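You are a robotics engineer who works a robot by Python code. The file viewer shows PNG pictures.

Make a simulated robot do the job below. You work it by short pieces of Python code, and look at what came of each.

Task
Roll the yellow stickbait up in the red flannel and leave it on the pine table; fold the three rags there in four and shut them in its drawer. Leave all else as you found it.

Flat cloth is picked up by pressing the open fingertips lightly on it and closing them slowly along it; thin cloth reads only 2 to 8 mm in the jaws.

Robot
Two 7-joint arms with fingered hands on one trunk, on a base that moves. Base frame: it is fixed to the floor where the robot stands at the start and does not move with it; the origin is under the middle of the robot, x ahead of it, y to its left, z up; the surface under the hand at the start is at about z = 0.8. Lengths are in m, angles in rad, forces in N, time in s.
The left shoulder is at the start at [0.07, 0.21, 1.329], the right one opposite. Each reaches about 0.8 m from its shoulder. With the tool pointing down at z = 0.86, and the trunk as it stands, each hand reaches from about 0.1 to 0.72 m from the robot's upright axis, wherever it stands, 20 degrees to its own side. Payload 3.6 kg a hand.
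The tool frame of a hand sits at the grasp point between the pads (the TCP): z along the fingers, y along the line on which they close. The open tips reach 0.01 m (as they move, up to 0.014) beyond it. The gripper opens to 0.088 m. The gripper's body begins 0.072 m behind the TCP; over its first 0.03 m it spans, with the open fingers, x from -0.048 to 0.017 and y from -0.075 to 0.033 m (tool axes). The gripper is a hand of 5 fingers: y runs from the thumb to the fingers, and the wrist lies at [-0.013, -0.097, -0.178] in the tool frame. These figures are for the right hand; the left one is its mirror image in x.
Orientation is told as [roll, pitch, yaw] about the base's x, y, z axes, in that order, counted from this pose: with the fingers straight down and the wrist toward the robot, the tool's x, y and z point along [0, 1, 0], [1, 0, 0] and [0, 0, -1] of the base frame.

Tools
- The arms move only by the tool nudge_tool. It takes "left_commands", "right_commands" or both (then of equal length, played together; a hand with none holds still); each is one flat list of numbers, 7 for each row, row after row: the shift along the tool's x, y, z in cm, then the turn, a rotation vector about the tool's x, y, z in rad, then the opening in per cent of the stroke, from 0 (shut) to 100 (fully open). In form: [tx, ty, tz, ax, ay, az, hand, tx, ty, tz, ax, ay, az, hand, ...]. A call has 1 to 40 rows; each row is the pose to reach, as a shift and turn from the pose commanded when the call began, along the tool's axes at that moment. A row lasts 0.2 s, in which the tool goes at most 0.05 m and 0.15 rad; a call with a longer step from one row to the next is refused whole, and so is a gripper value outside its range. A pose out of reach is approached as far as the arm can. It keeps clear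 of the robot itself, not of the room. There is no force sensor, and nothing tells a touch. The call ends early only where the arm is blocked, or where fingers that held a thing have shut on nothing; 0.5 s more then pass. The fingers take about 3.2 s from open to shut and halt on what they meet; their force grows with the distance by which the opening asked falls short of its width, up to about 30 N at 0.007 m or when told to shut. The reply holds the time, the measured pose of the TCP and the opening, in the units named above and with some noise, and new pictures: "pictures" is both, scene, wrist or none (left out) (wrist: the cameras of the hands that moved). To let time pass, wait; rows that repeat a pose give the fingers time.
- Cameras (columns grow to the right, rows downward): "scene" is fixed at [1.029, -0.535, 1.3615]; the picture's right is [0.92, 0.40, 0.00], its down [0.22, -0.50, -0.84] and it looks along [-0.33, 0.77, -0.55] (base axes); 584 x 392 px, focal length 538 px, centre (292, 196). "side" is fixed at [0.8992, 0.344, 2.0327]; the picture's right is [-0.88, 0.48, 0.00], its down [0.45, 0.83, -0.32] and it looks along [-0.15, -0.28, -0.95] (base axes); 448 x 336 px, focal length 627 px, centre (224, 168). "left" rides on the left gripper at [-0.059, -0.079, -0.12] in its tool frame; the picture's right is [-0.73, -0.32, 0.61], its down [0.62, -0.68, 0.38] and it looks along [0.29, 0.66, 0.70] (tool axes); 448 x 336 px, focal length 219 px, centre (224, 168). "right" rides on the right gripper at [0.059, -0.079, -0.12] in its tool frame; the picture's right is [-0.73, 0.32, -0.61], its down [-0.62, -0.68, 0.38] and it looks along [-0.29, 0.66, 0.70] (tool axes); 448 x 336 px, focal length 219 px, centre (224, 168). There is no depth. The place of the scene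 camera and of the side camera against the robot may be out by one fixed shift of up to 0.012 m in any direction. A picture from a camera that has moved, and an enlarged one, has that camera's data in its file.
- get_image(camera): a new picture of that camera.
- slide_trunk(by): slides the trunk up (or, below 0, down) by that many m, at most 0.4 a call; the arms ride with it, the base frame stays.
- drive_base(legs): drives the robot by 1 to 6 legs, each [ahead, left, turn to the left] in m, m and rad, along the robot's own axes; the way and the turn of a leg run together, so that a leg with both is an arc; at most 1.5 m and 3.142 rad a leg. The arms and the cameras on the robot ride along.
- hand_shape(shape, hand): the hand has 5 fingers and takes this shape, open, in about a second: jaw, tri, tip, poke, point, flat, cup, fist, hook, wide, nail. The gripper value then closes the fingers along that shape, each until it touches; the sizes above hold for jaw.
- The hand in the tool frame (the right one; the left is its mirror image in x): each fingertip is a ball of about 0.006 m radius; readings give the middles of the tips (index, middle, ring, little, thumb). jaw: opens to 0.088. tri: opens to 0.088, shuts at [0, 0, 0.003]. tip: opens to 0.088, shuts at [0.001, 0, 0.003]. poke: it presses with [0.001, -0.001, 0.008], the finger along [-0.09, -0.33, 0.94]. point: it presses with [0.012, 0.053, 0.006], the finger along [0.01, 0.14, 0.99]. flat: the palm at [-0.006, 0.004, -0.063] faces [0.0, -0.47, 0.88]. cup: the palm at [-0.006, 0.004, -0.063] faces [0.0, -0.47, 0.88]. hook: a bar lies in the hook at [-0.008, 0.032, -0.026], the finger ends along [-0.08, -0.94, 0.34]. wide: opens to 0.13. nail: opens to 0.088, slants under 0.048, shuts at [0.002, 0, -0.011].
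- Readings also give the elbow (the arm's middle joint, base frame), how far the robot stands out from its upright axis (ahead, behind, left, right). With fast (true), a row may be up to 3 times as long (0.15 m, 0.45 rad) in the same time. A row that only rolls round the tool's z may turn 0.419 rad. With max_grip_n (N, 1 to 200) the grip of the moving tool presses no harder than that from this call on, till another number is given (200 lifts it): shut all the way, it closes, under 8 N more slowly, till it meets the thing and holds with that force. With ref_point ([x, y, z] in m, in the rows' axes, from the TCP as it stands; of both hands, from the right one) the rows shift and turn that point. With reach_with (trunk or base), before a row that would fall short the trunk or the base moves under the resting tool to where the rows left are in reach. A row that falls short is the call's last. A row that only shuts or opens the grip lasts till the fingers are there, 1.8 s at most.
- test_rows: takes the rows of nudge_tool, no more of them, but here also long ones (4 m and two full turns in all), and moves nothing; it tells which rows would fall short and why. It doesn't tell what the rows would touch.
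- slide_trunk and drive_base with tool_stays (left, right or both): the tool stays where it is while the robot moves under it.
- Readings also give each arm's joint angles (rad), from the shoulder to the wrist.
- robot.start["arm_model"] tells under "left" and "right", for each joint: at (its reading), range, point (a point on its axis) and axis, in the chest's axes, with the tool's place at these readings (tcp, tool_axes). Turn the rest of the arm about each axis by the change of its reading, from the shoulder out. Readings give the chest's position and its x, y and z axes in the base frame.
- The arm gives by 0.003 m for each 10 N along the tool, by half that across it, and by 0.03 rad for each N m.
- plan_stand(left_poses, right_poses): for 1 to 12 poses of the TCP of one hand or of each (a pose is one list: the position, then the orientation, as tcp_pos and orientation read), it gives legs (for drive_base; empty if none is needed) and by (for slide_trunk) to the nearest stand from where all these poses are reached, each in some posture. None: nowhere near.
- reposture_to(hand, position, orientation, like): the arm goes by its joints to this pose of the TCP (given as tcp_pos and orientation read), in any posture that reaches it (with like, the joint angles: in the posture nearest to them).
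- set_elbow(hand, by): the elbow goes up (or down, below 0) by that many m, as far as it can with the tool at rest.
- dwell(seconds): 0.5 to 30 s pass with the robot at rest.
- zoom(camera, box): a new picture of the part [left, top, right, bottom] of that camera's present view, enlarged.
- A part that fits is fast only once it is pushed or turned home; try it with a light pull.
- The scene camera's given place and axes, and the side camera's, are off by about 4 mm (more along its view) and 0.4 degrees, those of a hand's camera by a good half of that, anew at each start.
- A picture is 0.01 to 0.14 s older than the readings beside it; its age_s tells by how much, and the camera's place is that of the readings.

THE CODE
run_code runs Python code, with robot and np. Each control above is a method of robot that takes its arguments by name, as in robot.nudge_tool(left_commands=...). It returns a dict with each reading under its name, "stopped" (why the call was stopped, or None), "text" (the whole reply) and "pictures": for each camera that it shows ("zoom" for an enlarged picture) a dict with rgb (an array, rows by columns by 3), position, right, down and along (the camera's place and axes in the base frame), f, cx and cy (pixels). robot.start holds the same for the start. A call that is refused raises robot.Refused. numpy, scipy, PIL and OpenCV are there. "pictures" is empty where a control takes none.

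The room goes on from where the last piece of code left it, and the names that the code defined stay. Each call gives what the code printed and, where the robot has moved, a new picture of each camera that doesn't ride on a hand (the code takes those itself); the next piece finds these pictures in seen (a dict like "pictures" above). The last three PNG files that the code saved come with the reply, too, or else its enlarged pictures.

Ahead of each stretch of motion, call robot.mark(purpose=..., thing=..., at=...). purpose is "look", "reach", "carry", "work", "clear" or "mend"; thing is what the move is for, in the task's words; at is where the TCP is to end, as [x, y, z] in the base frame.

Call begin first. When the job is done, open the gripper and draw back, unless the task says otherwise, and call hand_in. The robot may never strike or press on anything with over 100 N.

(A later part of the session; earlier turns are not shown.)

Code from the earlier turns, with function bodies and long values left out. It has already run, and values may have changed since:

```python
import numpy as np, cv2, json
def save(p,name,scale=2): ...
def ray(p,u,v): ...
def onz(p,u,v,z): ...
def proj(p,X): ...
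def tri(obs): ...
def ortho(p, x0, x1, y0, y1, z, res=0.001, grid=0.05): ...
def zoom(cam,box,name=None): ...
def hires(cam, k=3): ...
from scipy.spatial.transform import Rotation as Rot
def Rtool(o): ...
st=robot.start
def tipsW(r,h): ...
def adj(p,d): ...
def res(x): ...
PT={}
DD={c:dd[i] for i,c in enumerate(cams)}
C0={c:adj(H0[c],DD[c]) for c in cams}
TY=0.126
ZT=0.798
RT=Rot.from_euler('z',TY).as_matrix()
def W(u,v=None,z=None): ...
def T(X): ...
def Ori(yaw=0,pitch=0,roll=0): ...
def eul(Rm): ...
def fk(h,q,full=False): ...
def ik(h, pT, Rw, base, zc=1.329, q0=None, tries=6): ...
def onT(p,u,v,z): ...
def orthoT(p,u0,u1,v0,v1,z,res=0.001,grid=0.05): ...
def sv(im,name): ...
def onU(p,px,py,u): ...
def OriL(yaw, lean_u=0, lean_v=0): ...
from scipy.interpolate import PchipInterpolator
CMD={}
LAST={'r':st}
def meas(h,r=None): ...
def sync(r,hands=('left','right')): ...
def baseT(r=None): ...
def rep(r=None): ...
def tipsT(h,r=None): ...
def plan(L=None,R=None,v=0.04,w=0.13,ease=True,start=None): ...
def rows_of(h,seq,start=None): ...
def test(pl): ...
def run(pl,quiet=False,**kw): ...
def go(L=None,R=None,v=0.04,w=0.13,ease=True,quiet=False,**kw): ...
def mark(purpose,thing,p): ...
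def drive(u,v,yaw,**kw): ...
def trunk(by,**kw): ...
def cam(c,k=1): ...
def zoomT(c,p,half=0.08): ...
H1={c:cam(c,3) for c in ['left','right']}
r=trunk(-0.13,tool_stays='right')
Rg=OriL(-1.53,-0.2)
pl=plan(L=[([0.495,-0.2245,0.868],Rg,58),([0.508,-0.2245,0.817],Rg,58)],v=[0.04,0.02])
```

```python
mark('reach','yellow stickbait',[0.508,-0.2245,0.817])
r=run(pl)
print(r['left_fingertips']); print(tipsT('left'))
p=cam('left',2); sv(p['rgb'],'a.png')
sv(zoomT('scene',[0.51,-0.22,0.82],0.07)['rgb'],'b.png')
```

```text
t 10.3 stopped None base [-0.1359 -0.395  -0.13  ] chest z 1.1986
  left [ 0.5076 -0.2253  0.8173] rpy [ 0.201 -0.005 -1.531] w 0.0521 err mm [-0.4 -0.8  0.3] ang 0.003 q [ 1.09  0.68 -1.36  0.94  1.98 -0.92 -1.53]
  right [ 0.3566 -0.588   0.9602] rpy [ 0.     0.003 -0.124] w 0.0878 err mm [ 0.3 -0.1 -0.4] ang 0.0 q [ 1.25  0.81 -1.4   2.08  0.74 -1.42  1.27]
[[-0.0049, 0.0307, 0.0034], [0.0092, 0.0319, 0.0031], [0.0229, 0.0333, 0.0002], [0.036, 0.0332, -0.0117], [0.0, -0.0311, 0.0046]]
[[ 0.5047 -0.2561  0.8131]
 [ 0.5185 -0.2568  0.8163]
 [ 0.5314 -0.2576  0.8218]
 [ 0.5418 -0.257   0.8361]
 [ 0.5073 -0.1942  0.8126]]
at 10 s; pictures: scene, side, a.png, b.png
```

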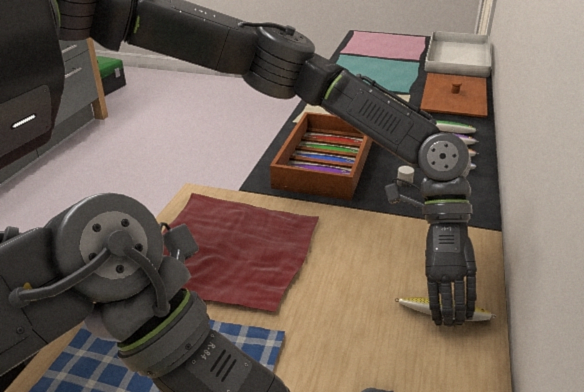

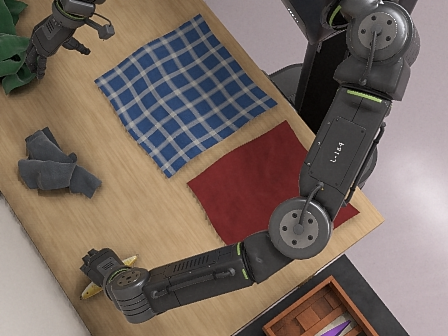

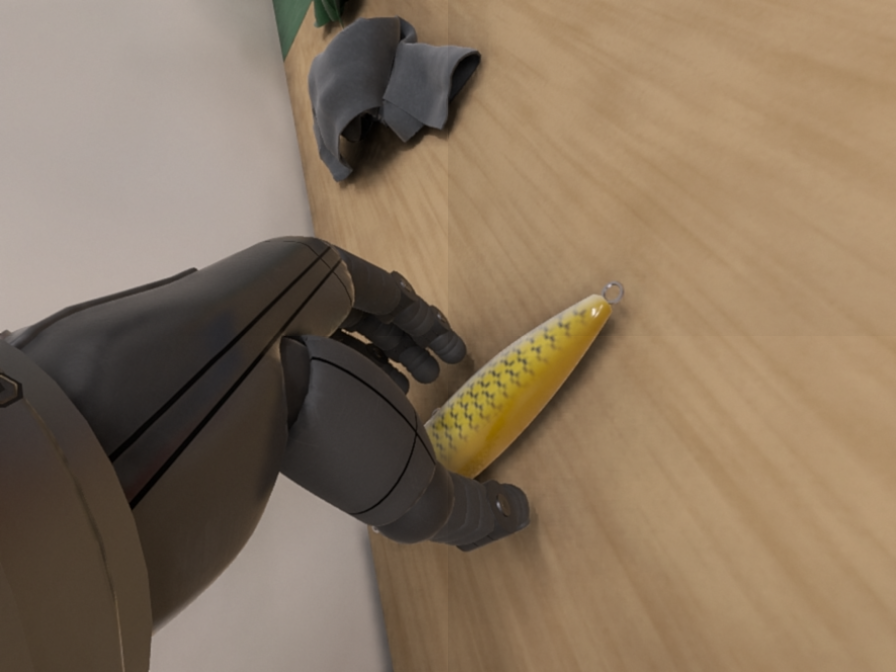

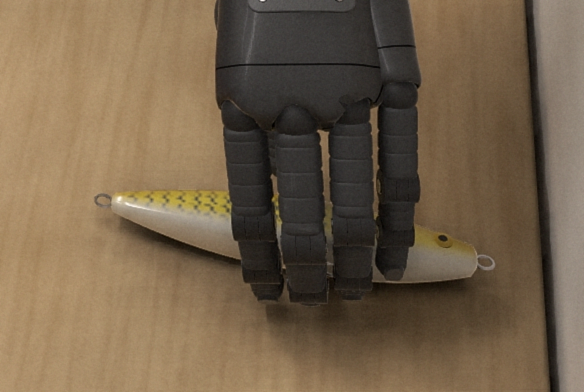

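```python
X,e=tri([(p,613,293),(H1['left'],835,621),(C0['scene'],1191,901),(C0['side'],413,767)]); print('tail',T(X),e)
mark('reach','yellow stickbait',[0.508,-0.2245,0.8125])
go(L=[([0.508,-0.2245,0.8125],None,46)],v=0.01,ease=False,quiet=True,max_grip_n=10)
r=run({'left':[[CMD['left'][0],CMD['left'][1],0]]})
print(tipsT('left'))
sv(cam('left',2)['rgb'],'a.png')
```

```text
tail [ 0.4441 -0.2286  0.8079] [array([-6.6,  3.2]), array([-1.2,  3.4]), array([-1.4,  1.5]), array([-0.1, -1.6])]
t 12.9 stopped None base [-0.1359 -0.395  -0.13  ] chest z 1.1986
  left [ 0.5073 -0.225   0.8134] rpy [ 0.201 -0.005 -1.531] w 0.0188 err mm [-0.7 -0.5  0.9] ang 0.003 q [ 1.09  0.67 -1.36  0.93  1.98 -0.92 -1.54]
  right [ 0.3565 -0.588   0.9602] rpy [ 0.     0.003 -0.124] w 0.0878 err mm [ 0.2 -0.1 -0.4] ang 0.0 q [ 1.25  0.81 -1.4   2.08  0.74 -1.42  1.27]
[[ 0.5039 -0.2405  0.8087]
 [ 0.517  -0.2399  0.8116]
 [ 0.5306 -0.2365  0.8168]
 [ 0.5413 -0.234   0.8307]
 [ 0.5063 -0.2065  0.8105]]
at 13 s; pictures: scene, side, a.png
```

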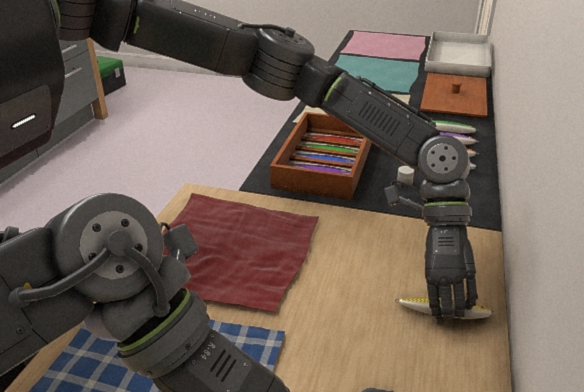

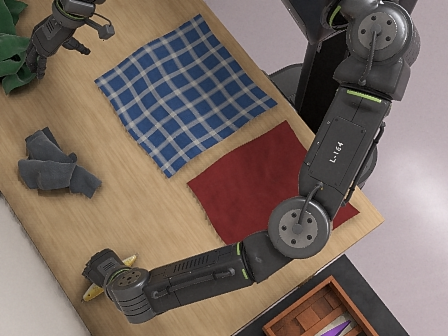

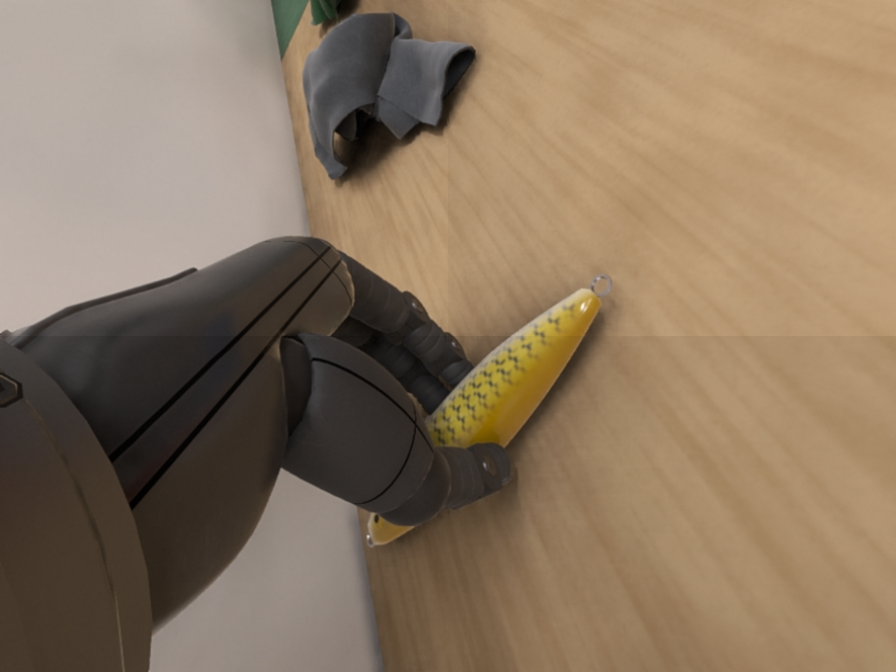

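```python
mark('carry','yellow stickbait',[0.47,-0.2245,0.885])
go(L=[([0.505,-0.2245,0.84],),([0.47,-0.2245,0.885],)],v=0.03)
Rp=Rot.from_euler('z',1.45).as_matrix()@Rg
for base in [(-0.35,-0.24,0),(-0.35,-0.2,0),(-0.40,-0.2,0)]:
  for zc in (1.2,1.28):
    print(base,zc)
    print('  place',ik('left',[0.14,-0.165,0.82],Rp,base,zc,tries=1))
    print('  Lp',ik('left',[0.06,-0.08,0.805],Ori(-0.3),base,zc,tries=1))
    print('  Rp',ik('right',[0.06,-0.25,0.805],Ori(0.3),base,zc,tries=1))
    print('  Rflip',ik('right',[0.16,-0.25,0.82],OriL(0.3,0.5),base,zc,tries=1))
    print('  flat0',ik('left',[0.09,-0.165,0.79],Ori(0,-0.49),base,zc,tries=1))
    print('  flat1',ik('left',[0.36,-0.165,0.79],Ori(0,-0.49),base,zc,tries=1))
pa=cam('left',2); pb=zoomT('scene',[0.47,-0.22,0.885],0.07)
sv(pa['rgb'],'a.png'); sv(pb['rgb'],'b.png')
```

```text
t 14.4 stopped None base [-0.1359 -0.395  -0.13  ] chest z 1.1995
  left [ 0.469  -0.2248  0.8863] rpy [ 0.202 -0.005 -1.529] w 0.0185 err mm [-1.  -0.3  1.3] ang 0.004 q [ 1.19  0.9  -1.41  1.36  1.9  -0.9  -1.25]
  right [ 0.3566 -0.5878  0.9602] rpy [ 0.     0.003 -0.124] w 0.0878 err mm [ 0.2  0.1 -0.4] ang 0.0 q [ 1.25  0.81 -1.4   2.08  0.74 -1.41  1.27]
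(-0.35, -0.24, 0) 1.2
  place (np.float64(0.0), array([ 1.41,  0.42, -2.06,  1.85,  0.54, -1.29,  1.67]), 0.13, array([0.01, 0.07, 1.14]))
  Lp (np.float64(0.0), array([ 0.68,  1.01, -1.37,  2.17,  0.29, -1.01,  1.11]), 0.34, array([-0.16,  0.21,  1.06]))
  Rp (np.float64(0.0), array([ 1.01,  0.51, -1.75,  2.02,  0.28, -1.28,  1.46]), 0.13, array([-0.04, -0.58,  1.05]))
  Rflip (np.float64(0.0), array([ 1.3 ,  0.31, -1.76,  1.33,  1.35, -1.04,  0.83]), 0.38, array([ 0.01, -0.52,  1.12]))
  flat0 (np.float64(0.0), array([ 0.23,  0.56, -1.15,  1.97, -0.68, -1.19,  1.42]), 0.22, array([-0.2 ,  0.11,  0.94]))
  flat1 (np.float64(0.0), array([ 0.87,  0.17, -1.24,  0.84, -0.34, -0.62,  1.52]), 0.57, array([-0.04, -0.01,  1.01]))
(-0.35, -0.24, 0) 1.28
  place (np.float64(0.0), array([ 1.  ,  0.44, -1.78,  1.63,  0.27, -1.26,  1.47]), 0.15, array([-0.04,  0.07,  1.12]))
  Lp (np.float64(0.0), array([ 0.44,  0.88, -1.25,  1.93,  0.13, -0.86,  1.05]), 0.55, array([-0.18,  0.19,  1.09]))
  Rp (np.float64(0.0), array([ 0.67,  0.47, -1.54,  1.79,  0.07, -1.14,  1.28]), 0.28, array([-0.1 , -0.56,  1.06]))
  Rflip (np.float64(0.0), array([ 1.09,  0.23, -1.67,  1.09,  1.23, -0.97,  0.7 ]), 0.45, array([-0.01, -0.49,  1.14]))
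  flat0 (np.float64(0.0), array([ 0.27,  0.5 , -1.29,  1.67, -0.8 , -1.1 ,  1.69]), 0.31, array([-0.19,  0.09,  1.01]))
  flat1 (np.float64(1.44), array([ 0.88, -0.1 , -1.48,  0.19, -0.78, -0.36,  2.22]), 0.16, array([-0.04, -0.09,  1.09]))
(-0.35, -0.2, 0) 1.2
  place (np.float64(0.0), array([ 1.44,  0.28, -2.1 ,  1.77,  0.61, -1.29,  1.74]), 0.12, array([0.02, 0.07, 1.15]))
  Lp (np.float64(0.0), array([ 0.8 ,  0.89, -1.51,  2.16,  0.26, -1.1 ,  1.21]), 0.31, array([-0.12,  0.23,  1.05]))
  Rp (np.float64(0.0), array([ 1.02,  0.64, -1.76,  2.08,  0.27, -1.22,  1.44]), 0.2, array([-0.06, -0.57,  1.06]))
  Rflip (np.float64(0.0), array([ 1.31,  0.42, -1.78,  1.39,  1.37, -1.01,  0.78]), 0.4, array([ 0.  , -0.51,  1.12]))
  flat0 (np.float64(0.0), array([ 0.25,  0.44, -1.19,  1.9 , -0.7 , -1.25,  1.4 ]), 0.17, array([-0.19,  0.12,  0.92]))
  flat1 (np.float64(0.0), array([ 0.9 ,  0.06, -1.28,  0.73, -0.36, -0.64,  1.57]), 0.46, array([-0.03, -0.  ,  1.02]))
(-0.35, -0.2, 0) 1.28
  place (np.float64(0.0), array([ 1.08,  0.3 , -1.89,  1.55,  0.34, -1.27,  1.56]), 0.14, array([-0.02,  0.07,  1.13]))
  Lp (np.float64(0.0), array([ 0.61,  0.8 , -1.47,  1.92,  0.09, -0.95,  1.21]), 0.47, array([-0.14,  0.21,  1.09]))
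  Rp (np.float64(0.0), array([ 0.49,  0.57, -1.31,  1.85,  0.05, -1.09,  1.1 ]), 0.32, array([-0.14, -0.55,  1.04]))
  Rflip (np.float64(0.0), array([ 1.09,  0.34, -1.67,  1.17,  1.25, -0.95,  0.67]), 0.46, array([-0.01, -0.49,  1.14]))
  flat0 (np.float64(0.0), array([ 0.25,  0.38, -1.26,  1.6 , -0.83, -1.11,  1.64]), 0.3, array([-0.2,  0.1,  1. ]))
  flat1 (np.float64(2.33), array([ 0.89, -0.16, -1.54,  0.19, -0.65, -0.4 ,  2.14]), 0.16, array([-0.05, -0.07,  1.09]))
(-0.4, -0.2, 0) 1.2
  place (np.float64(0.0), array([ 1.38,  0.28, -2.  ,  1.58,  0.63, -1.21,  1.56]), 0.2, array([-0.03,  0.07,  1.13]))
  Lp (np.float64(0.0), array([ 0.89,  0.83, -1.51,  2.  ,  0.37, -1.02,  1.15]), 0.39, array([-0.15,  0.22,  1.06]))
  Rp (np.float64(0.0), array([ 1.05,  0.61, -1.71,  1.93,  0.37, -1.11,  1.34]), 0.3, array([-0.1 , -0.56,  1.07]))
  Rflip (np.float64(0.0), array([ 1.28,  0.3 , -1.7 ,  1.09,  1.45, -1.05,  0.56]), 0.37, array([-0.04, -0.47,  1.11]))
  flat0 (np.float64(0.0), array([ 0.45,  0.43, -1.28,  1.78, -0.57, -1.23,  1.47]), 0.19, array([-0.19,  0.11,  0.94]))
  flat1 (np.float64(1.95), array([ 1.04, -0.16, -1.58,  0.19, -0.27, -0.35,  1.83]), 0.16, array([-0.07, -0.07,  1.05]))
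(-0.4, -0.2, 0) 1.28
  place (np.float64(0.0), array([ 1.02,  0.26, -1.74,  1.35,  0.35, -1.17,  1.38]), 0.24, array([-0.07,  0.06,  1.12]))
  Lp (np.float64(0.0), array([ 0.6 ,  0.72, -1.32,  1.76,  0.22, -0.89,  1.03]), 0.53, array([-0.18,  0.19,  1.08]))
  Rp (np.float64(0.0), array([ 0.71,  0.54, -1.47,  1.7 ,  0.18, -0.99,  1.16]), 0.42, array([-0.15, -0.54,  1.07]))
  Rflip (np.float64(0.0), array([ 1.09,  0.18, -1.58,  0.8 ,  1.36, -0.97,  0.4 ]), 0.44, array([-0.06, -0.44,  1.14]))
  flat0 (np.float64(0.0), array([ 0.5 ,  0.37, -1.46,  1.48, -0.66, -1.13,  1.76]), 0.28, array([-0.18,  0.09,  1.02]))
  flat1 (np.float64(6.14), array([ 0.93, -0.14, -1.47,  0.19, -0.64, -0.34,  2.08]), 0.16, array([-0.09, -0.06,  1.1 ]))
at 14 s; pictures: scene, side, a.png, b.png
```

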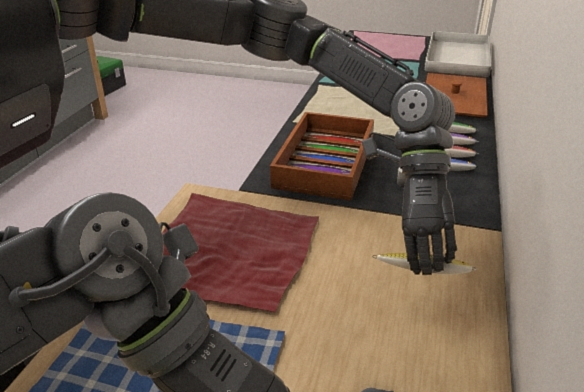

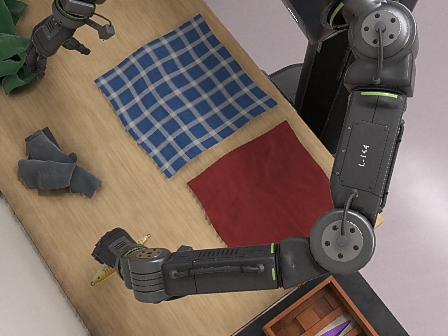

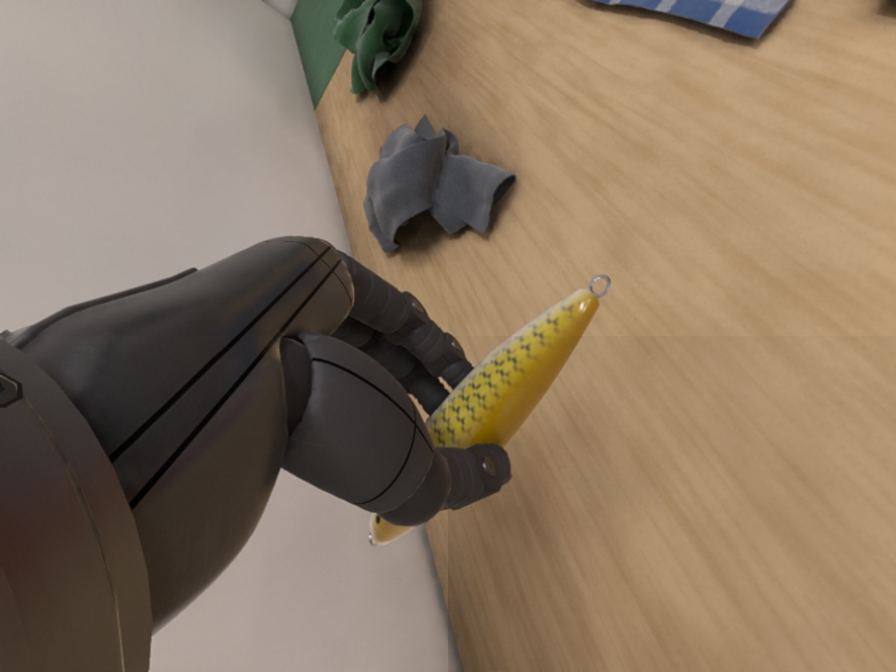

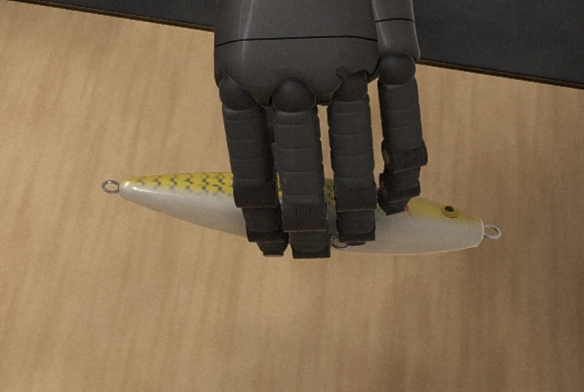

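```python
ta,e1=tri([(pa,599,286),(pb,110,187)]); he,e2=tri([(pa,371,540),(pb,491,233)])
print(T(ta),T(he),e1,e2,np.linalg.norm(ta-he))
pm,Rm=meas('left')
bait_c=Rm.T@((ta+he)/2-W(pm)); bait_a=Rm.T@(he-ta)/np.linalg.norm(he-ta); print(bait_c,bait_a)
mark('carry','yellow stickbait',[0.14,-0.165,0.82])
r=drive(-0.35,-0.235,0)
```

```text
[ 0.4053 -0.229   0.8817] [ 0.5392 -0.2152  0.8807] [array([-2.3,  2.6]), array([-2.7,  0. ])] [array([ 1.1, -0.9]), array([ 1.2, -0.9])] 0.13467131711963437
[ 0.0023 -0.0026  0.0057] [ 0.9764 -0.0609  0.2072]
t 17.0 stopped None base [-0.3474 -0.2318  0.007 ] chest z 1.1995
  left [0.2284 0.011  0.8852] rpy [ 0.196 -0.01  -1.4  ] w 0.0185 err mm [0. 0. 0.] ang 0.0 q [ 1.18  0.9  -1.4   1.35  1.91 -0.9  -1.26]
  right [ 0.1646 -0.3637  0.9599] rpy [0.    0.003 0.007] w 0.0878 err mm [0. 0. 0.] ang 0.0 q [ 1.25  0.81 -1.4   2.08  0.74 -1.41  1.28]
at 17 s; pictures: scene, side
```

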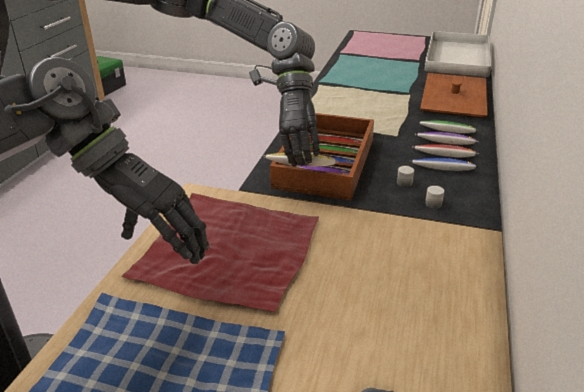

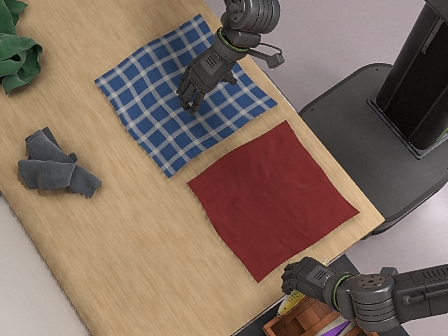

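```python
print('box top',T(tri([(C0['scene'],811,493),(C0['side'],994,826)])[0]))
Rp=Rot.from_euler('z',1.468).as_matrix()@Rg
off=RT.T@(Rp@bait_c); print(off, RT.T@(Rp@bait_a))
pp=np.array([0.136-off[0],-0.166-off[1],0.818])
Rmid=Rot.from_euler('z',0.8).as_matrix()@Rg
pl=plan(L=[([0.17,-0.11,0.885],Rmid),(pp+[0,0,0.03],Rp),(pp,Rp)],v=[0.04,0.04,0.012])
r=test(pl)
if 'every row' in r['text']:
    mark('carry','yellow stickbait',pp)
    run(pl); print(tipsT('left'))
    sv(cam('left',2)['rgb'],'a.png'); sv(zoomT('scene',pp,0.09)['rgb'],'b.png')
```

```text
box top [0.1704 0.0261 0.8529]
[-0.0024  0.0035 -0.0051] [ 0.0019  1.     -0.0098]
15 rows: every row is in reach
left fingertips at the last pose, as now bent (base frame): [[0.651, 0.065, 0.814], [0.65, 0.079, 0.817], [0.647, 0.092, 0.822], [0.644, 0.103, 0.835], [0.617, 0.069, 0.816]]
t 21.2 stopped None base [-0.3475 -0.2318  0.007 ] chest z 1.199
  left [ 0.1376 -0.1697  0.8177] rpy [ 0.202 -0.007 -0.063] w 0.0182 err mm [-0.8 -0.2 -0.3] ang 0.002 q [ 1.37  0.39 -2.01  1.83  0.53 -1.34  1.66]
  right [ 0.1641 -0.3643  0.9601] rpy [0.002 0.003 0.007] w 0.0878 err mm [-0.5 -0.6  0.2] ang 0.002 q [ 1.25  0.81 -1.4   2.08  0.74 -1.42  1.27]
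[[ 0.1502 -0.1742  0.8127]
 [ 0.1523 -0.1608  0.8163]
 [ 0.1507 -0.1477  0.8227]
 [ 0.1499 -0.1369  0.835 ]
 [ 0.1199 -0.1678  0.8155]]
at 21 s; pictures: scene, side, a.png, b.png
```

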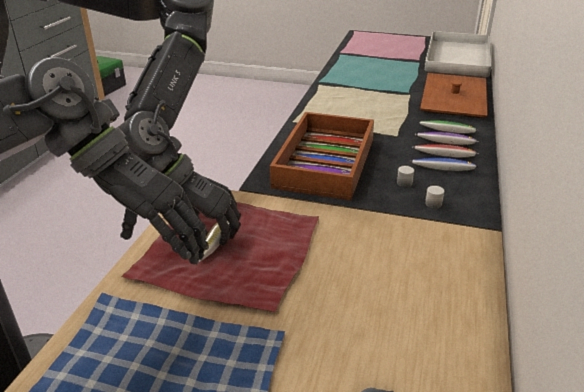

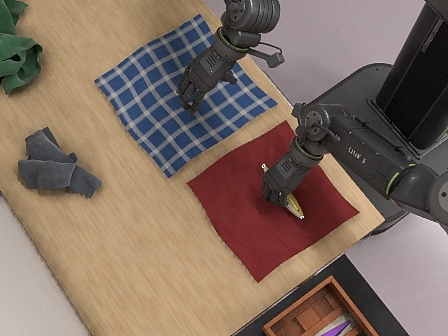

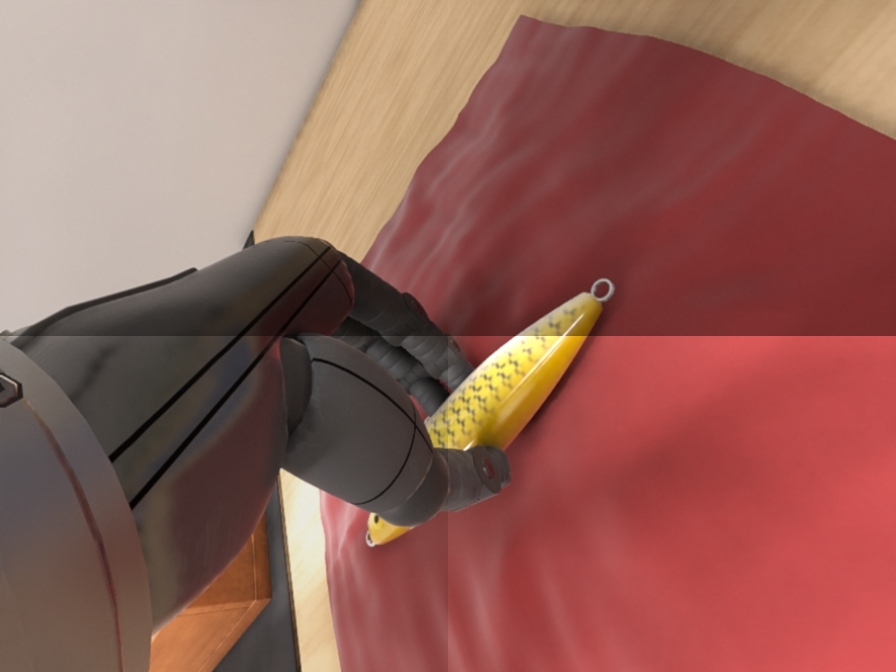

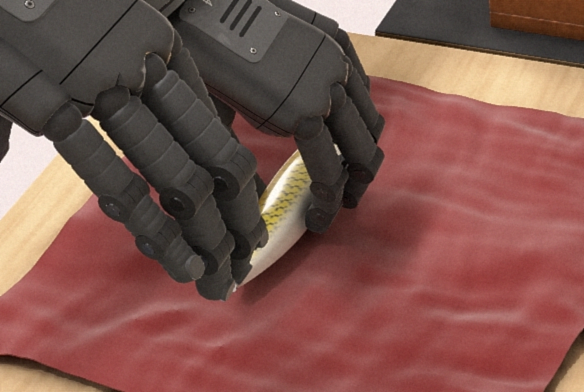

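```python
mark('clear','yellow stickbait',pp+[0,0,0.04])
go(L=[(pp+[0,0,-0.0005],None,42)],ease=False,quiet=True)
pL=np.array([0.068,-0.081,0.813]); pR=np.array([0.063,-0.251,0.813])
RL,RR=Ori(-0.3),Ori(0.3)
cr=CMD['right'][0]
pl=plan(L=[(pp+[0,0,0.035],None,42),(pL+[0.005,-0.005,0.035],RL,40),(pL,RL,40)],
        R=[(cr+[-0.03,0.02,-0.03],Ori(0.1),78),(pR+[0.0,0,0.04],RR,45),(pR,RR,40)],v=[0.025,0.04,0.015])
r=test(pl)
if 'every row' in r['text']:
    mark('reach','red flannel',pL)
    run(pl); print(tipsT('left')); print(tipsT('right')); print(LAST['r']['left_fingertips'])
    sv(cam('left',2)['rgb'],'a.png'); sv(cam('right',2)['rgb'],'b.png'); sv(zoomT('scene',[0.12,-0.165,0.81],0.09)['rgb'],'c.png')
```

```text
13 rows: every row is in reach
left fingertips at the last pose, as now bent (base frame): [[0.579, 0.138, 0.809], [0.582, 0.152, 0.809], [0.583, 0.166, 0.813], [0.587, 0.179, 0.823], [0.531, 0.152, 0.81]]
right fingertips at the last pose, as now bent (base frame): [[0.613, 0.003, 0.812], [0.62, -0.009, 0.811], [0.626, -0.022, 0.814], [0.629, -0.035, 0.83], [0.525, -0.042, 0.813]]
t 27.8 stopped None base [-0.3475 -0.2318  0.007 ] chest z 1.1987
  left [ 0.0682 -0.081   0.8129] rpy [ 0.002  0.    -0.301] w 0.0337 err mm [ 0.2 -0.  -0.1] ang 0.002 q [ 1.4   0.88 -2.17  2.17  0.25 -0.93  1.59]
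  right [ 0.062  -0.251   0.8138] rpy [0.004 0.002 0.3  ] w 0.0347 err mm [-1.   0.   0.8] ang 0.004 q [ 1.24  0.5  -1.96  2.07  0.34 -1.23  1.65]
[[ 0.0895 -0.093   0.8093]
 [ 0.0934 -0.0795  0.8089]
 [ 0.0986 -0.0662  0.813 ]
 [ 0.1025 -0.0541  0.8226]
 [ 0.0455 -0.0739  0.8105]]
[[ 0.083  -0.2393  0.8103]
 [ 0.0875 -0.2527  0.8113]
 [ 0.0912 -0.2657  0.8141]
 [ 0.0976 -0.2777  0.8237]
 [ 0.0389 -0.2585  0.8105]]
[[-0.0051, 0.0239, 0.0036], [0.0089, 0.0237, 0.004], [0.0232, 0.0247, -0.0001], [0.0359, 0.0248, -0.0096], [0.0001, -0.0238, 0.0024]]
at 28 s; pictures: scene, side, a.png, b.png, c.png
```

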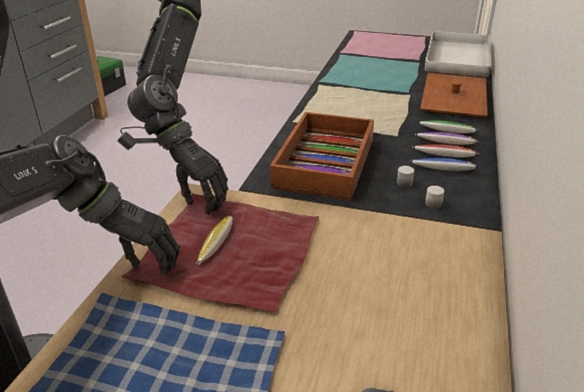

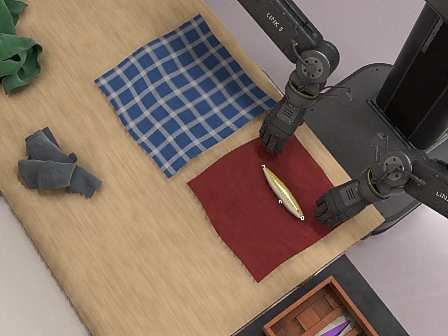

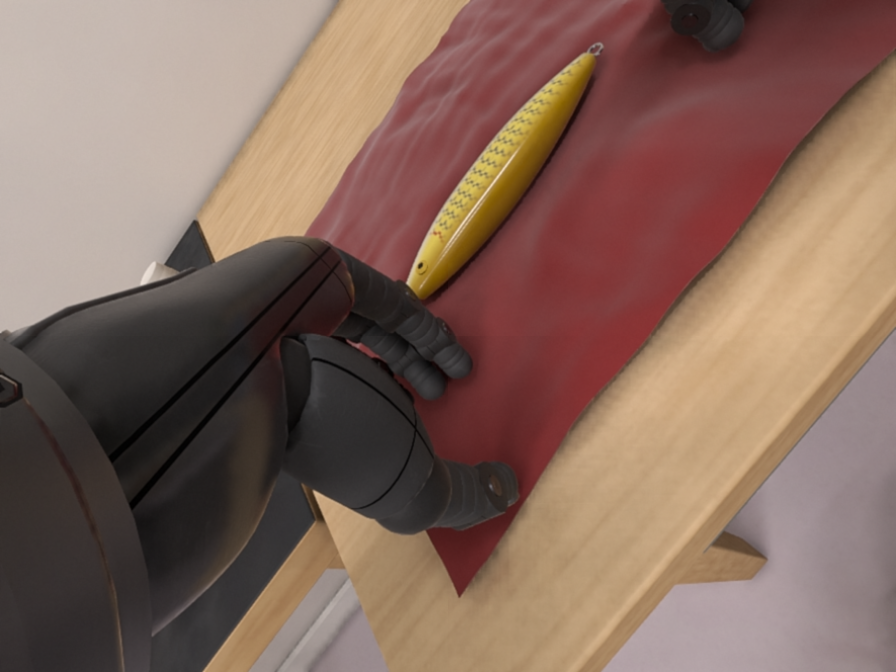

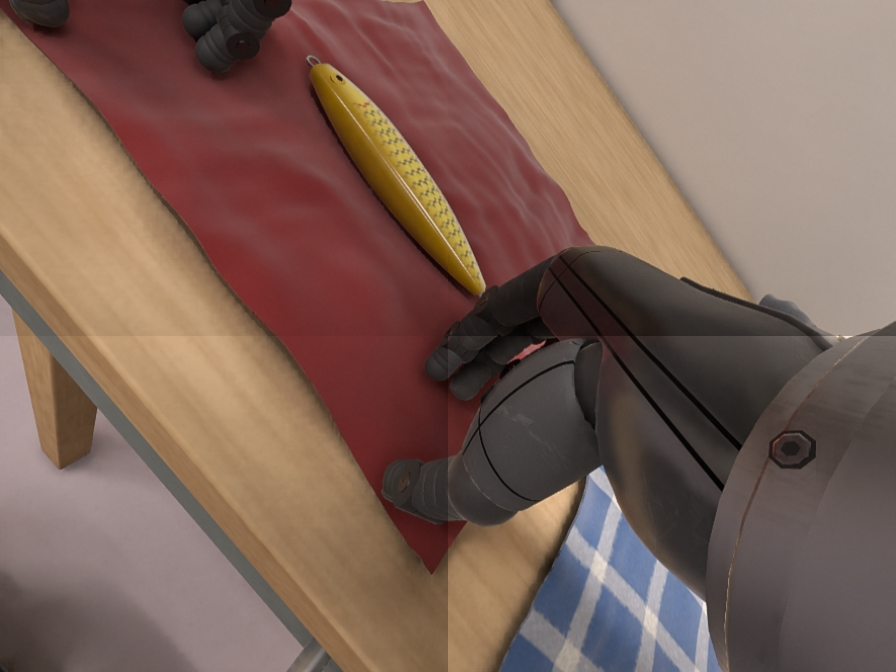

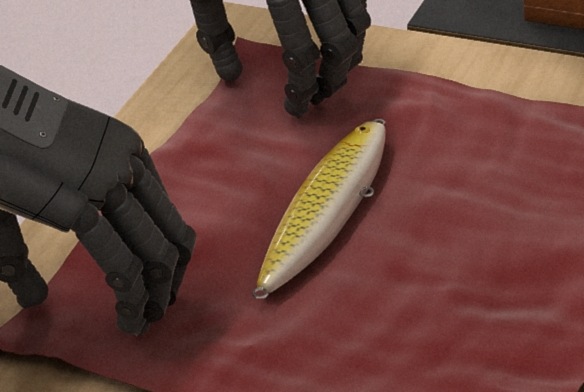

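```python
mark('reach','red flannel',[0.068,-0.081,0.806])
go(L=[([0.068,-0.081,0.806],)],R=[([0.0645,-0.251,0.8055],)],v=0.004,ease=False)
print(tipsT('left')); print(tipsT('right')); print(LAST['r']['left_fingertips']); print(LAST['r']['right_fingertips'])
sv(zoomT('scene',[0.07,-0.25,0.81],0.04)['rgb'],'c.png')
```

```text
t 28.8 stopped None base [-0.3475 -0.2318  0.007 ] chest z 1.199
  left [ 0.0682 -0.0813  0.8103] rpy [ 0.002 -0.003 -0.299] w 0.0353 err mm [ 0.2 -0.3  4.3] ang 0.004 q [ 1.39  0.88 -2.17  2.15  0.24 -0.92  1.59]
  right [ 0.063  -0.2506  0.8103] rpy [ 0.007 -0.002  0.3  ] w 0.035 err mm [-1.5  0.4  4.8] ang 0.007 q [ 1.23  0.5  -1.96  2.05  0.34 -1.21  1.64]
[[ 0.0889 -0.0932  0.8073]
 [ 0.0937 -0.0793  0.8068]
 [ 0.0987 -0.0664  0.8105]
 [ 0.1025 -0.0543  0.82  ]
 [ 0.0458 -0.0727  0.8078]]
[[ 0.0841 -0.2389  0.8069]
 [ 0.0886 -0.2523  0.8079]
 [ 0.0923 -0.2653  0.8106]
 [ 0.0986 -0.2774  0.8202]
 [ 0.0392 -0.259   0.8067]]
[[-0.0053, 0.0233, 0.0031], [0.0094, 0.0237, 0.0036], [0.0232, 0.0247, -0.0001], [0.0359, 0.0248, -0.0096], [0.0016, -0.024, 0.0024]]
[[0.0049, 0.0236, 0.0035], [-0.0092, 0.0239, 0.0024], [-0.0227, 0.0236, -0.0004], [-0.036, 0.0261, -0.0101], [-0.001, -0.0252, 0.0035]]
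at 29 s; pictures: scene, side, c.png
```

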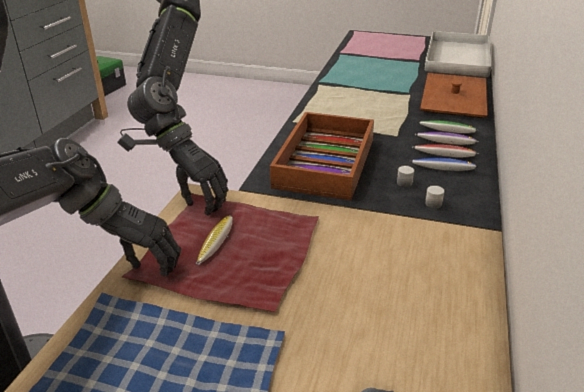

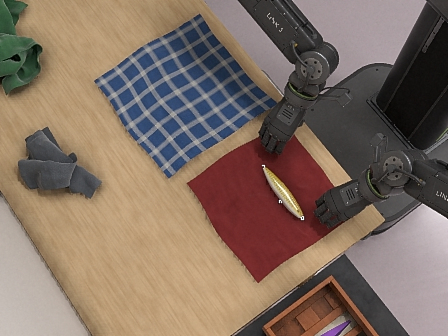

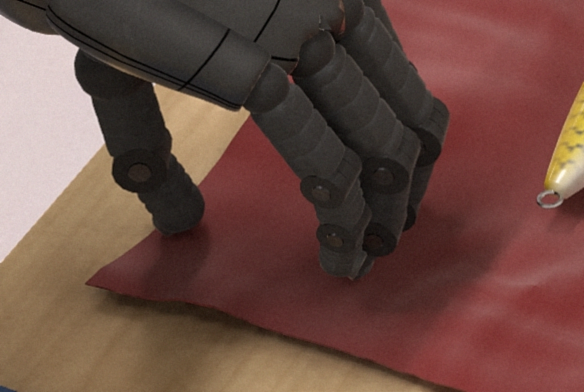

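```python
def close_rows(zs,g0,n=8,hands=('left','right'),g1=0):
    pl={}
    for h in hands:
        p,Rm,g=CMD[h]; p=p.copy(); p[2]=zs[h] if isinstance(zs,dict) else zs
        pl[h]=[[p,Rm,g0+(g1-g0)*i/n] for i in range(n+1)]
    return pl
mark('work','red flannel',[0.068,-0.081,0.809])
r=run(close_rows(0.809,40,8),max_grip_n=15)
print(LAST['r']['left_fingertips']); print(LAST['r']['right_fingertips'])
sv(cam('left',2)['rgb'],'a.png'); sv(cam('right',2)['rgb'],'b.png');sv(zoomT('scene',[0.07,-0.2,0.81],0.07)['rgb'],'c.png')
```

```text
t 33.1 stopped None base [-0.3475 -0.2318  0.007 ] chest z 1.1988
  left [ 0.068  -0.0807  0.8106] rpy [ 0.    -0.002 -0.299] w 0.0 err mm [-0.   0.3  1.6] ang 0.002 q [ 1.4   0.88 -2.17  2.16  0.24 -0.92  1.59]
  right [ 0.0629 -0.2507  0.8104] rpy [0.004 0.    0.3  ] w 0.0043 err mm [-1.6  0.3  1.4] ang 0.004 q [ 1.23  0.5  -1.96  2.05  0.34 -1.22  1.64]
[[-0.0049, 0.0033, 0.0038], [0.0105, 0.0043, 0.0033], [0.0244, -0.0009, -0.0003], [0.0359, 0.0007, -0.0103], [0.0008, -0.0038, 0.0032]]
[[0.0055, 0.0091, 0.0032], [-0.0088, 0.0071, 0.0031], [-0.0221, 0.0037, -0.0004], [-0.0351, 0.0041, -0.0099], [0.0011, -0.0015, 0.0001]]
at 33 s; pictures: scene, side, a.png, b.png, c.png
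```

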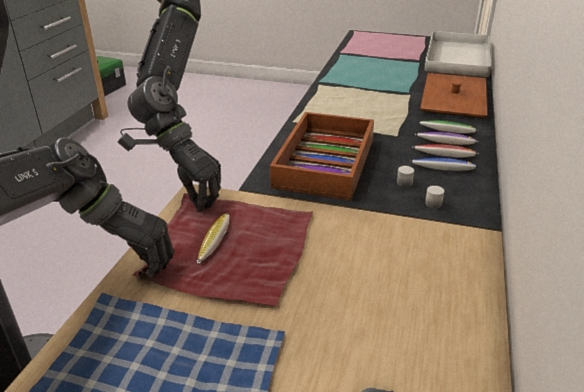

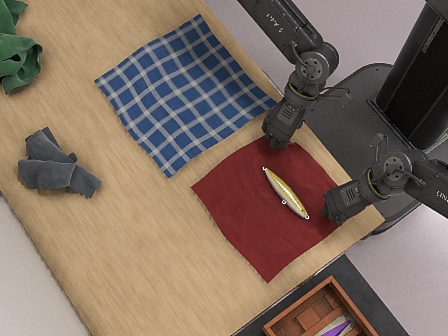

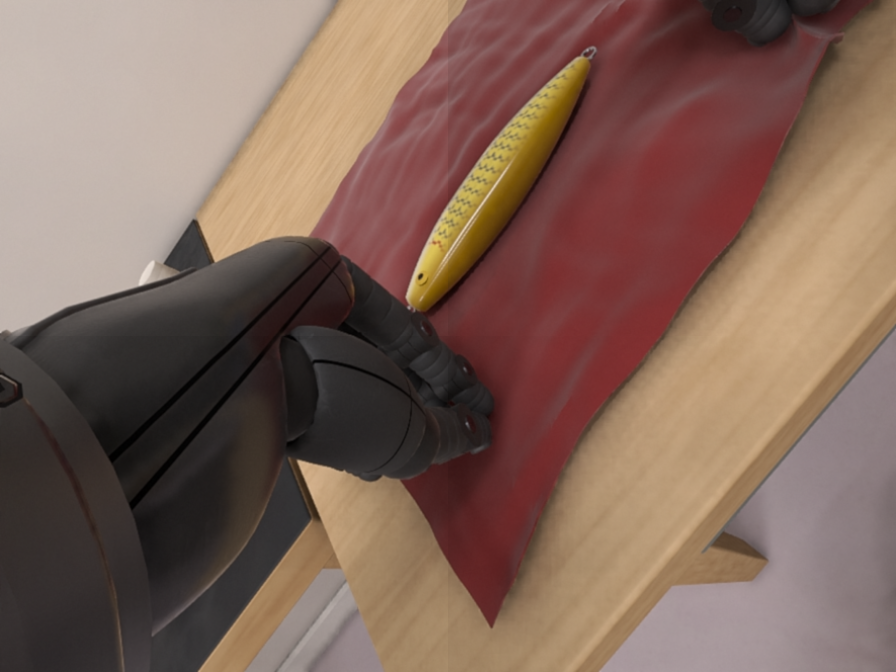

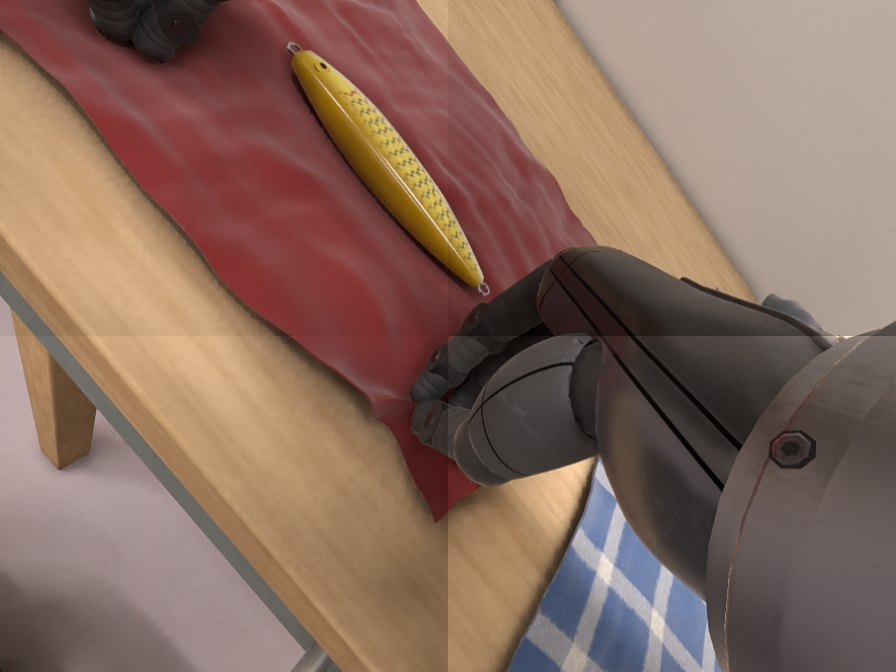

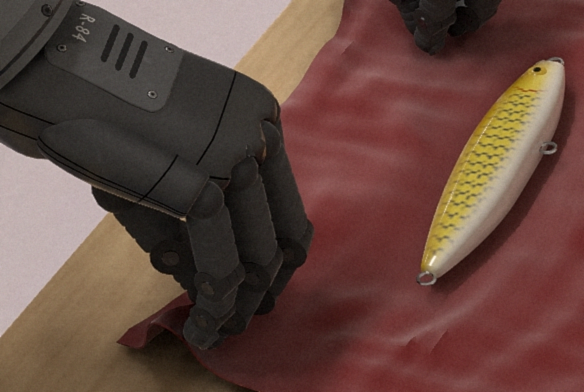

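```python
pl_=cam('left',2); pr_=cam('right',2); ps_=cam('side',3)
a=orthoT(pl_,-0.02,0.32,-0.34,0.02,0.803,0.0006); b=orthoT(ps_,-0.02,0.32,-0.34,0.02,0.803,0.0006)
sv(np.hstack([a,b]),'a.png')
print(onT(pl_,492,627,0.803),onT(pl_,560,470,0.803),onT(pl_,620,380,0.803))
```

```text
[ 0.0181 -0.0445  0.803 ] [ 0.0314 -0.0912  0.803 ] [ 0.0344 -0.1235  0.803 ]
at 33 s; pictures: a.png
```

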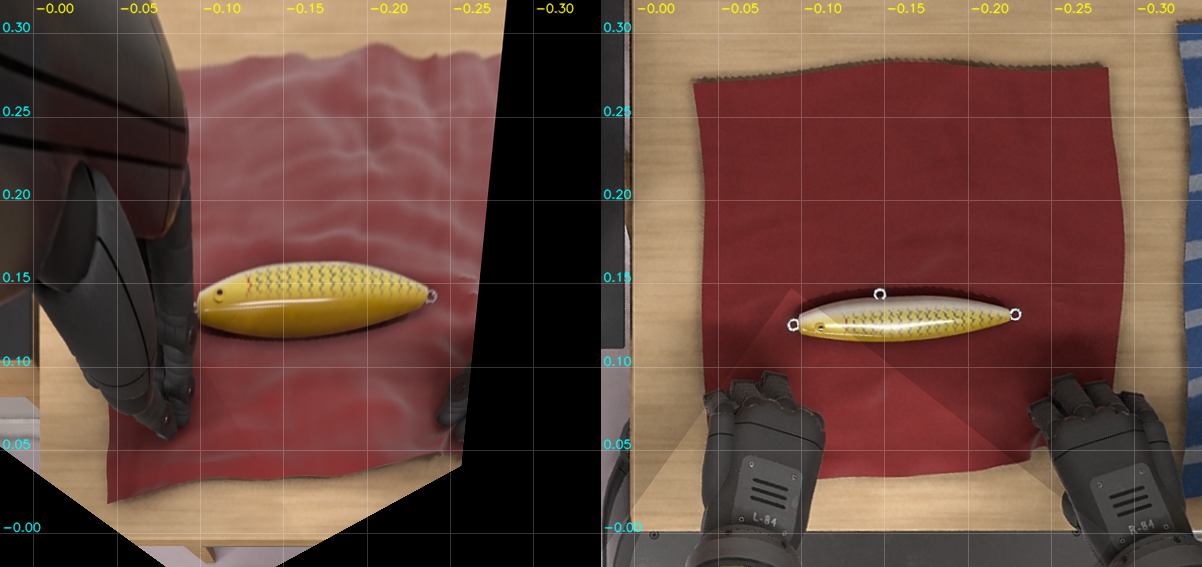

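```python
mark('mend','red flannel',[0.057,-0.079,0.809])
RL2=Ori(-0.3,-0.04)
go(L=[([0.067,-0.081,0.820],None,4),([0.057,-0.079,0.820],RL2,40),([0.057,-0.079,0.809],RL2,40)],v=[0.012,0.02,0.006],ease=False)
print(tipsT('left'))
sv(cam('left',2)['rgb'],'a.png')
```

```text
t 35.2 stopped None base [-0.3475 -0.2318  0.007 ] chest z 1.1994
  left [ 0.0566 -0.0789  0.811 ] rpy [ 0.002 -0.037 -0.301] w 0.035 err mm [-0.4  0.1  2. ] ang 0.004 q [ 1.36  0.92 -2.17  2.2   0.15 -0.96  1.63]
  right [ 0.0627 -0.251   0.8104] rpy [0.004 0.    0.3  ] w 0.0046 err mm [-1.8  0.   1.4] ang 0.004 q [ 1.23  0.5  -1.96  2.05  0.34 -1.22  1.64]
[[ 0.0769 -0.091   0.8089]
 [ 0.0819 -0.0758  0.8085]
 [ 0.0863 -0.0636  0.8114]
 [ 0.0911 -0.0518  0.8221]
 [ 0.0344 -0.0715  0.8084]]
at 35 s; pictures: scene, side, a.png
```

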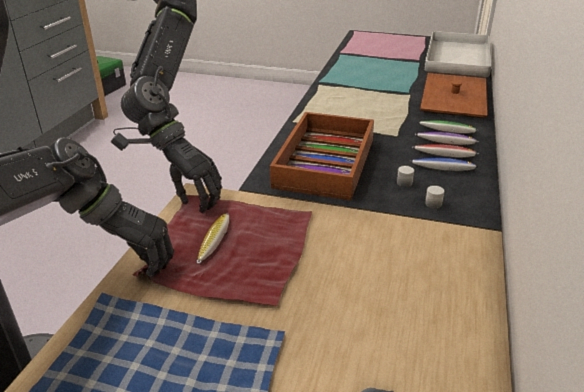

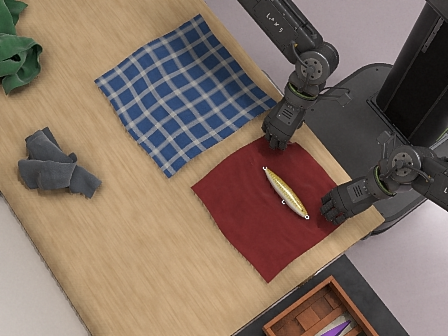

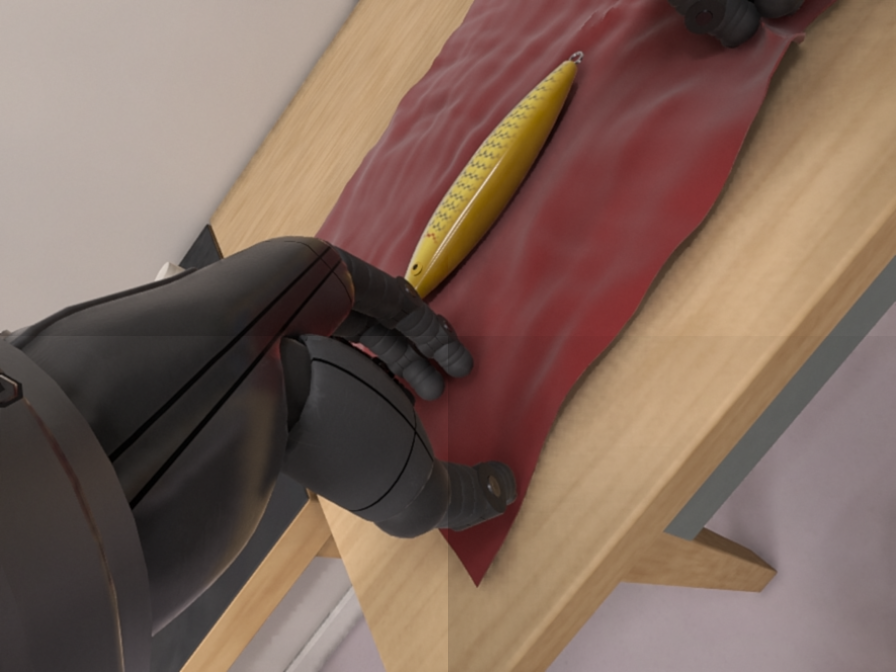

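```python
r=run(close_rows(0.8085,40,8,hands=('left',)),max_grip_n=15)
print(LAST['r']['left_fingertips'])
sv(cam('left',2)['rgb'],'a.png'); sv(zoomT('scene',[0.06,-0.09,0.81],0.05)['rgb'],'c.png')
```

```text
t 40.0 stopped None base [-0.3475 -0.2318  0.007 ] chest z 1.1993
  left [ 0.0568 -0.0787  0.8099] rpy [ 0.004 -0.038 -0.301] w 0.0 err mm [-0.2  0.3  1.4] ang 0.005 q [ 1.36  0.91 -2.17  2.2   0.14 -0.96  1.63]
  right [ 0.0628 -0.2508  0.8104] rpy [0.004 0.002 0.3  ] w 0.0046 err mm [-1.7  0.2  1.4] ang 0.004 q [ 1.23  0.5  -1.96  2.05  0.34 -1.22  1.64]
[[-0.006, 0.0009, 0.0028], [0.0097, 0.0002, 0.0034], [0.0232, -0.0007, 0.0005], [0.0351, -0.0004, -0.0106], [0.0011, 0.0035, 0.002]]
at 40 s; pictures: scene, side, a.png, c.png
```

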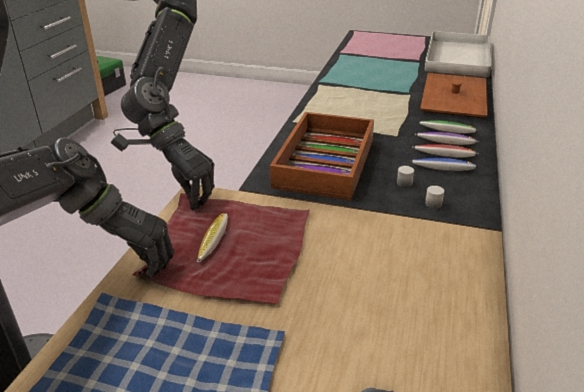

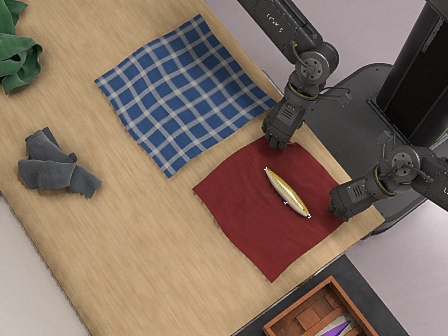

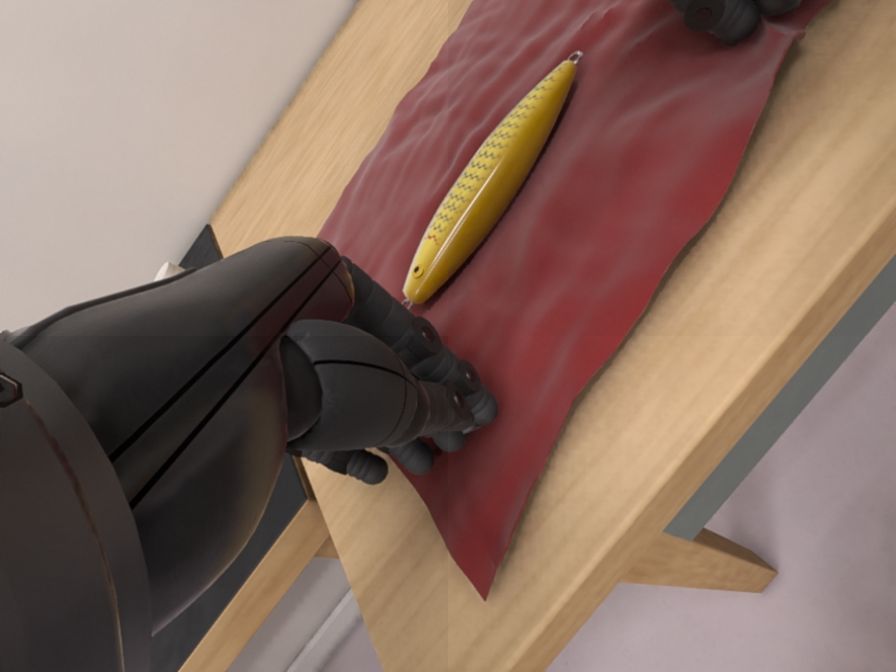

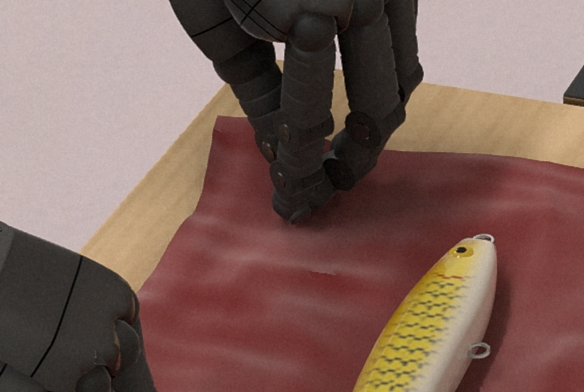

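```python
pl_=cam('left',2)
print(onT(pl_,486,600,0.803),onT(pl_,530,500,0.803),onT(pl_,570,410,0.803),onT(pl_,420,490,0.803))
cor=onT(pl_,486,600,0.803)
yawL=-0.6; dL=np.array([np.cos(yawL),np.sin(yawL),0])
th=cor+[0.014,-0.014,0]; p0=th+0.028*dL; print(p0)
RL2=Ori(yawL,-0.015)
mark('mend','red flannel',[p0[0],p0[1],0.807])
go(L=[([0.056,-0.079,0.821],None,4),([p0[0],p0[1],0.821],RL2,50),([p0[0],p0[1],0.8065],RL2,50)],v=[0.012,0.02,0.007],ease=False)
print(tipsT('left'))
sv(cam('left',2)['rgb'],'a.png')
```

```text
[ 0.0123 -0.0475  0.803 ] [ 0.0209 -0.0772  0.803 ] [ 0.0291 -0.1058  0.803 ] [ 0.0561 -0.0486  0.803 ]
[ 0.0494 -0.0773  0.803 ]
t 45.1 stopped None base [-0.3475 -0.2318  0.007 ] chest z 1.2001
  left [ 0.0491 -0.078   0.8104] rpy [ 0.    -0.014 -0.601] w 0.0429 err mm [-0.3 -0.7  3.9] ang 0.001 q [ 1.39  0.98 -2.18  2.17  0.24 -0.67  1.29]
  right [ 0.0624 -0.251   0.8104] rpy [0.005 0.    0.3  ] w 0.0046 err mm [-2.1 -0.   1.4] ang 0.005 q [ 1.23  0.5  -1.96  2.05  0.34 -1.22  1.64]
[[ 0.0698 -0.0983  0.8075]
 [ 0.0774 -0.0856  0.8078]
 [ 0.0851 -0.0746  0.8103]
 [ 0.0937 -0.0654  0.8221]
 [ 0.0252 -0.0606  0.8078]]
at 45 s; pictures: scene, side, a.png
```

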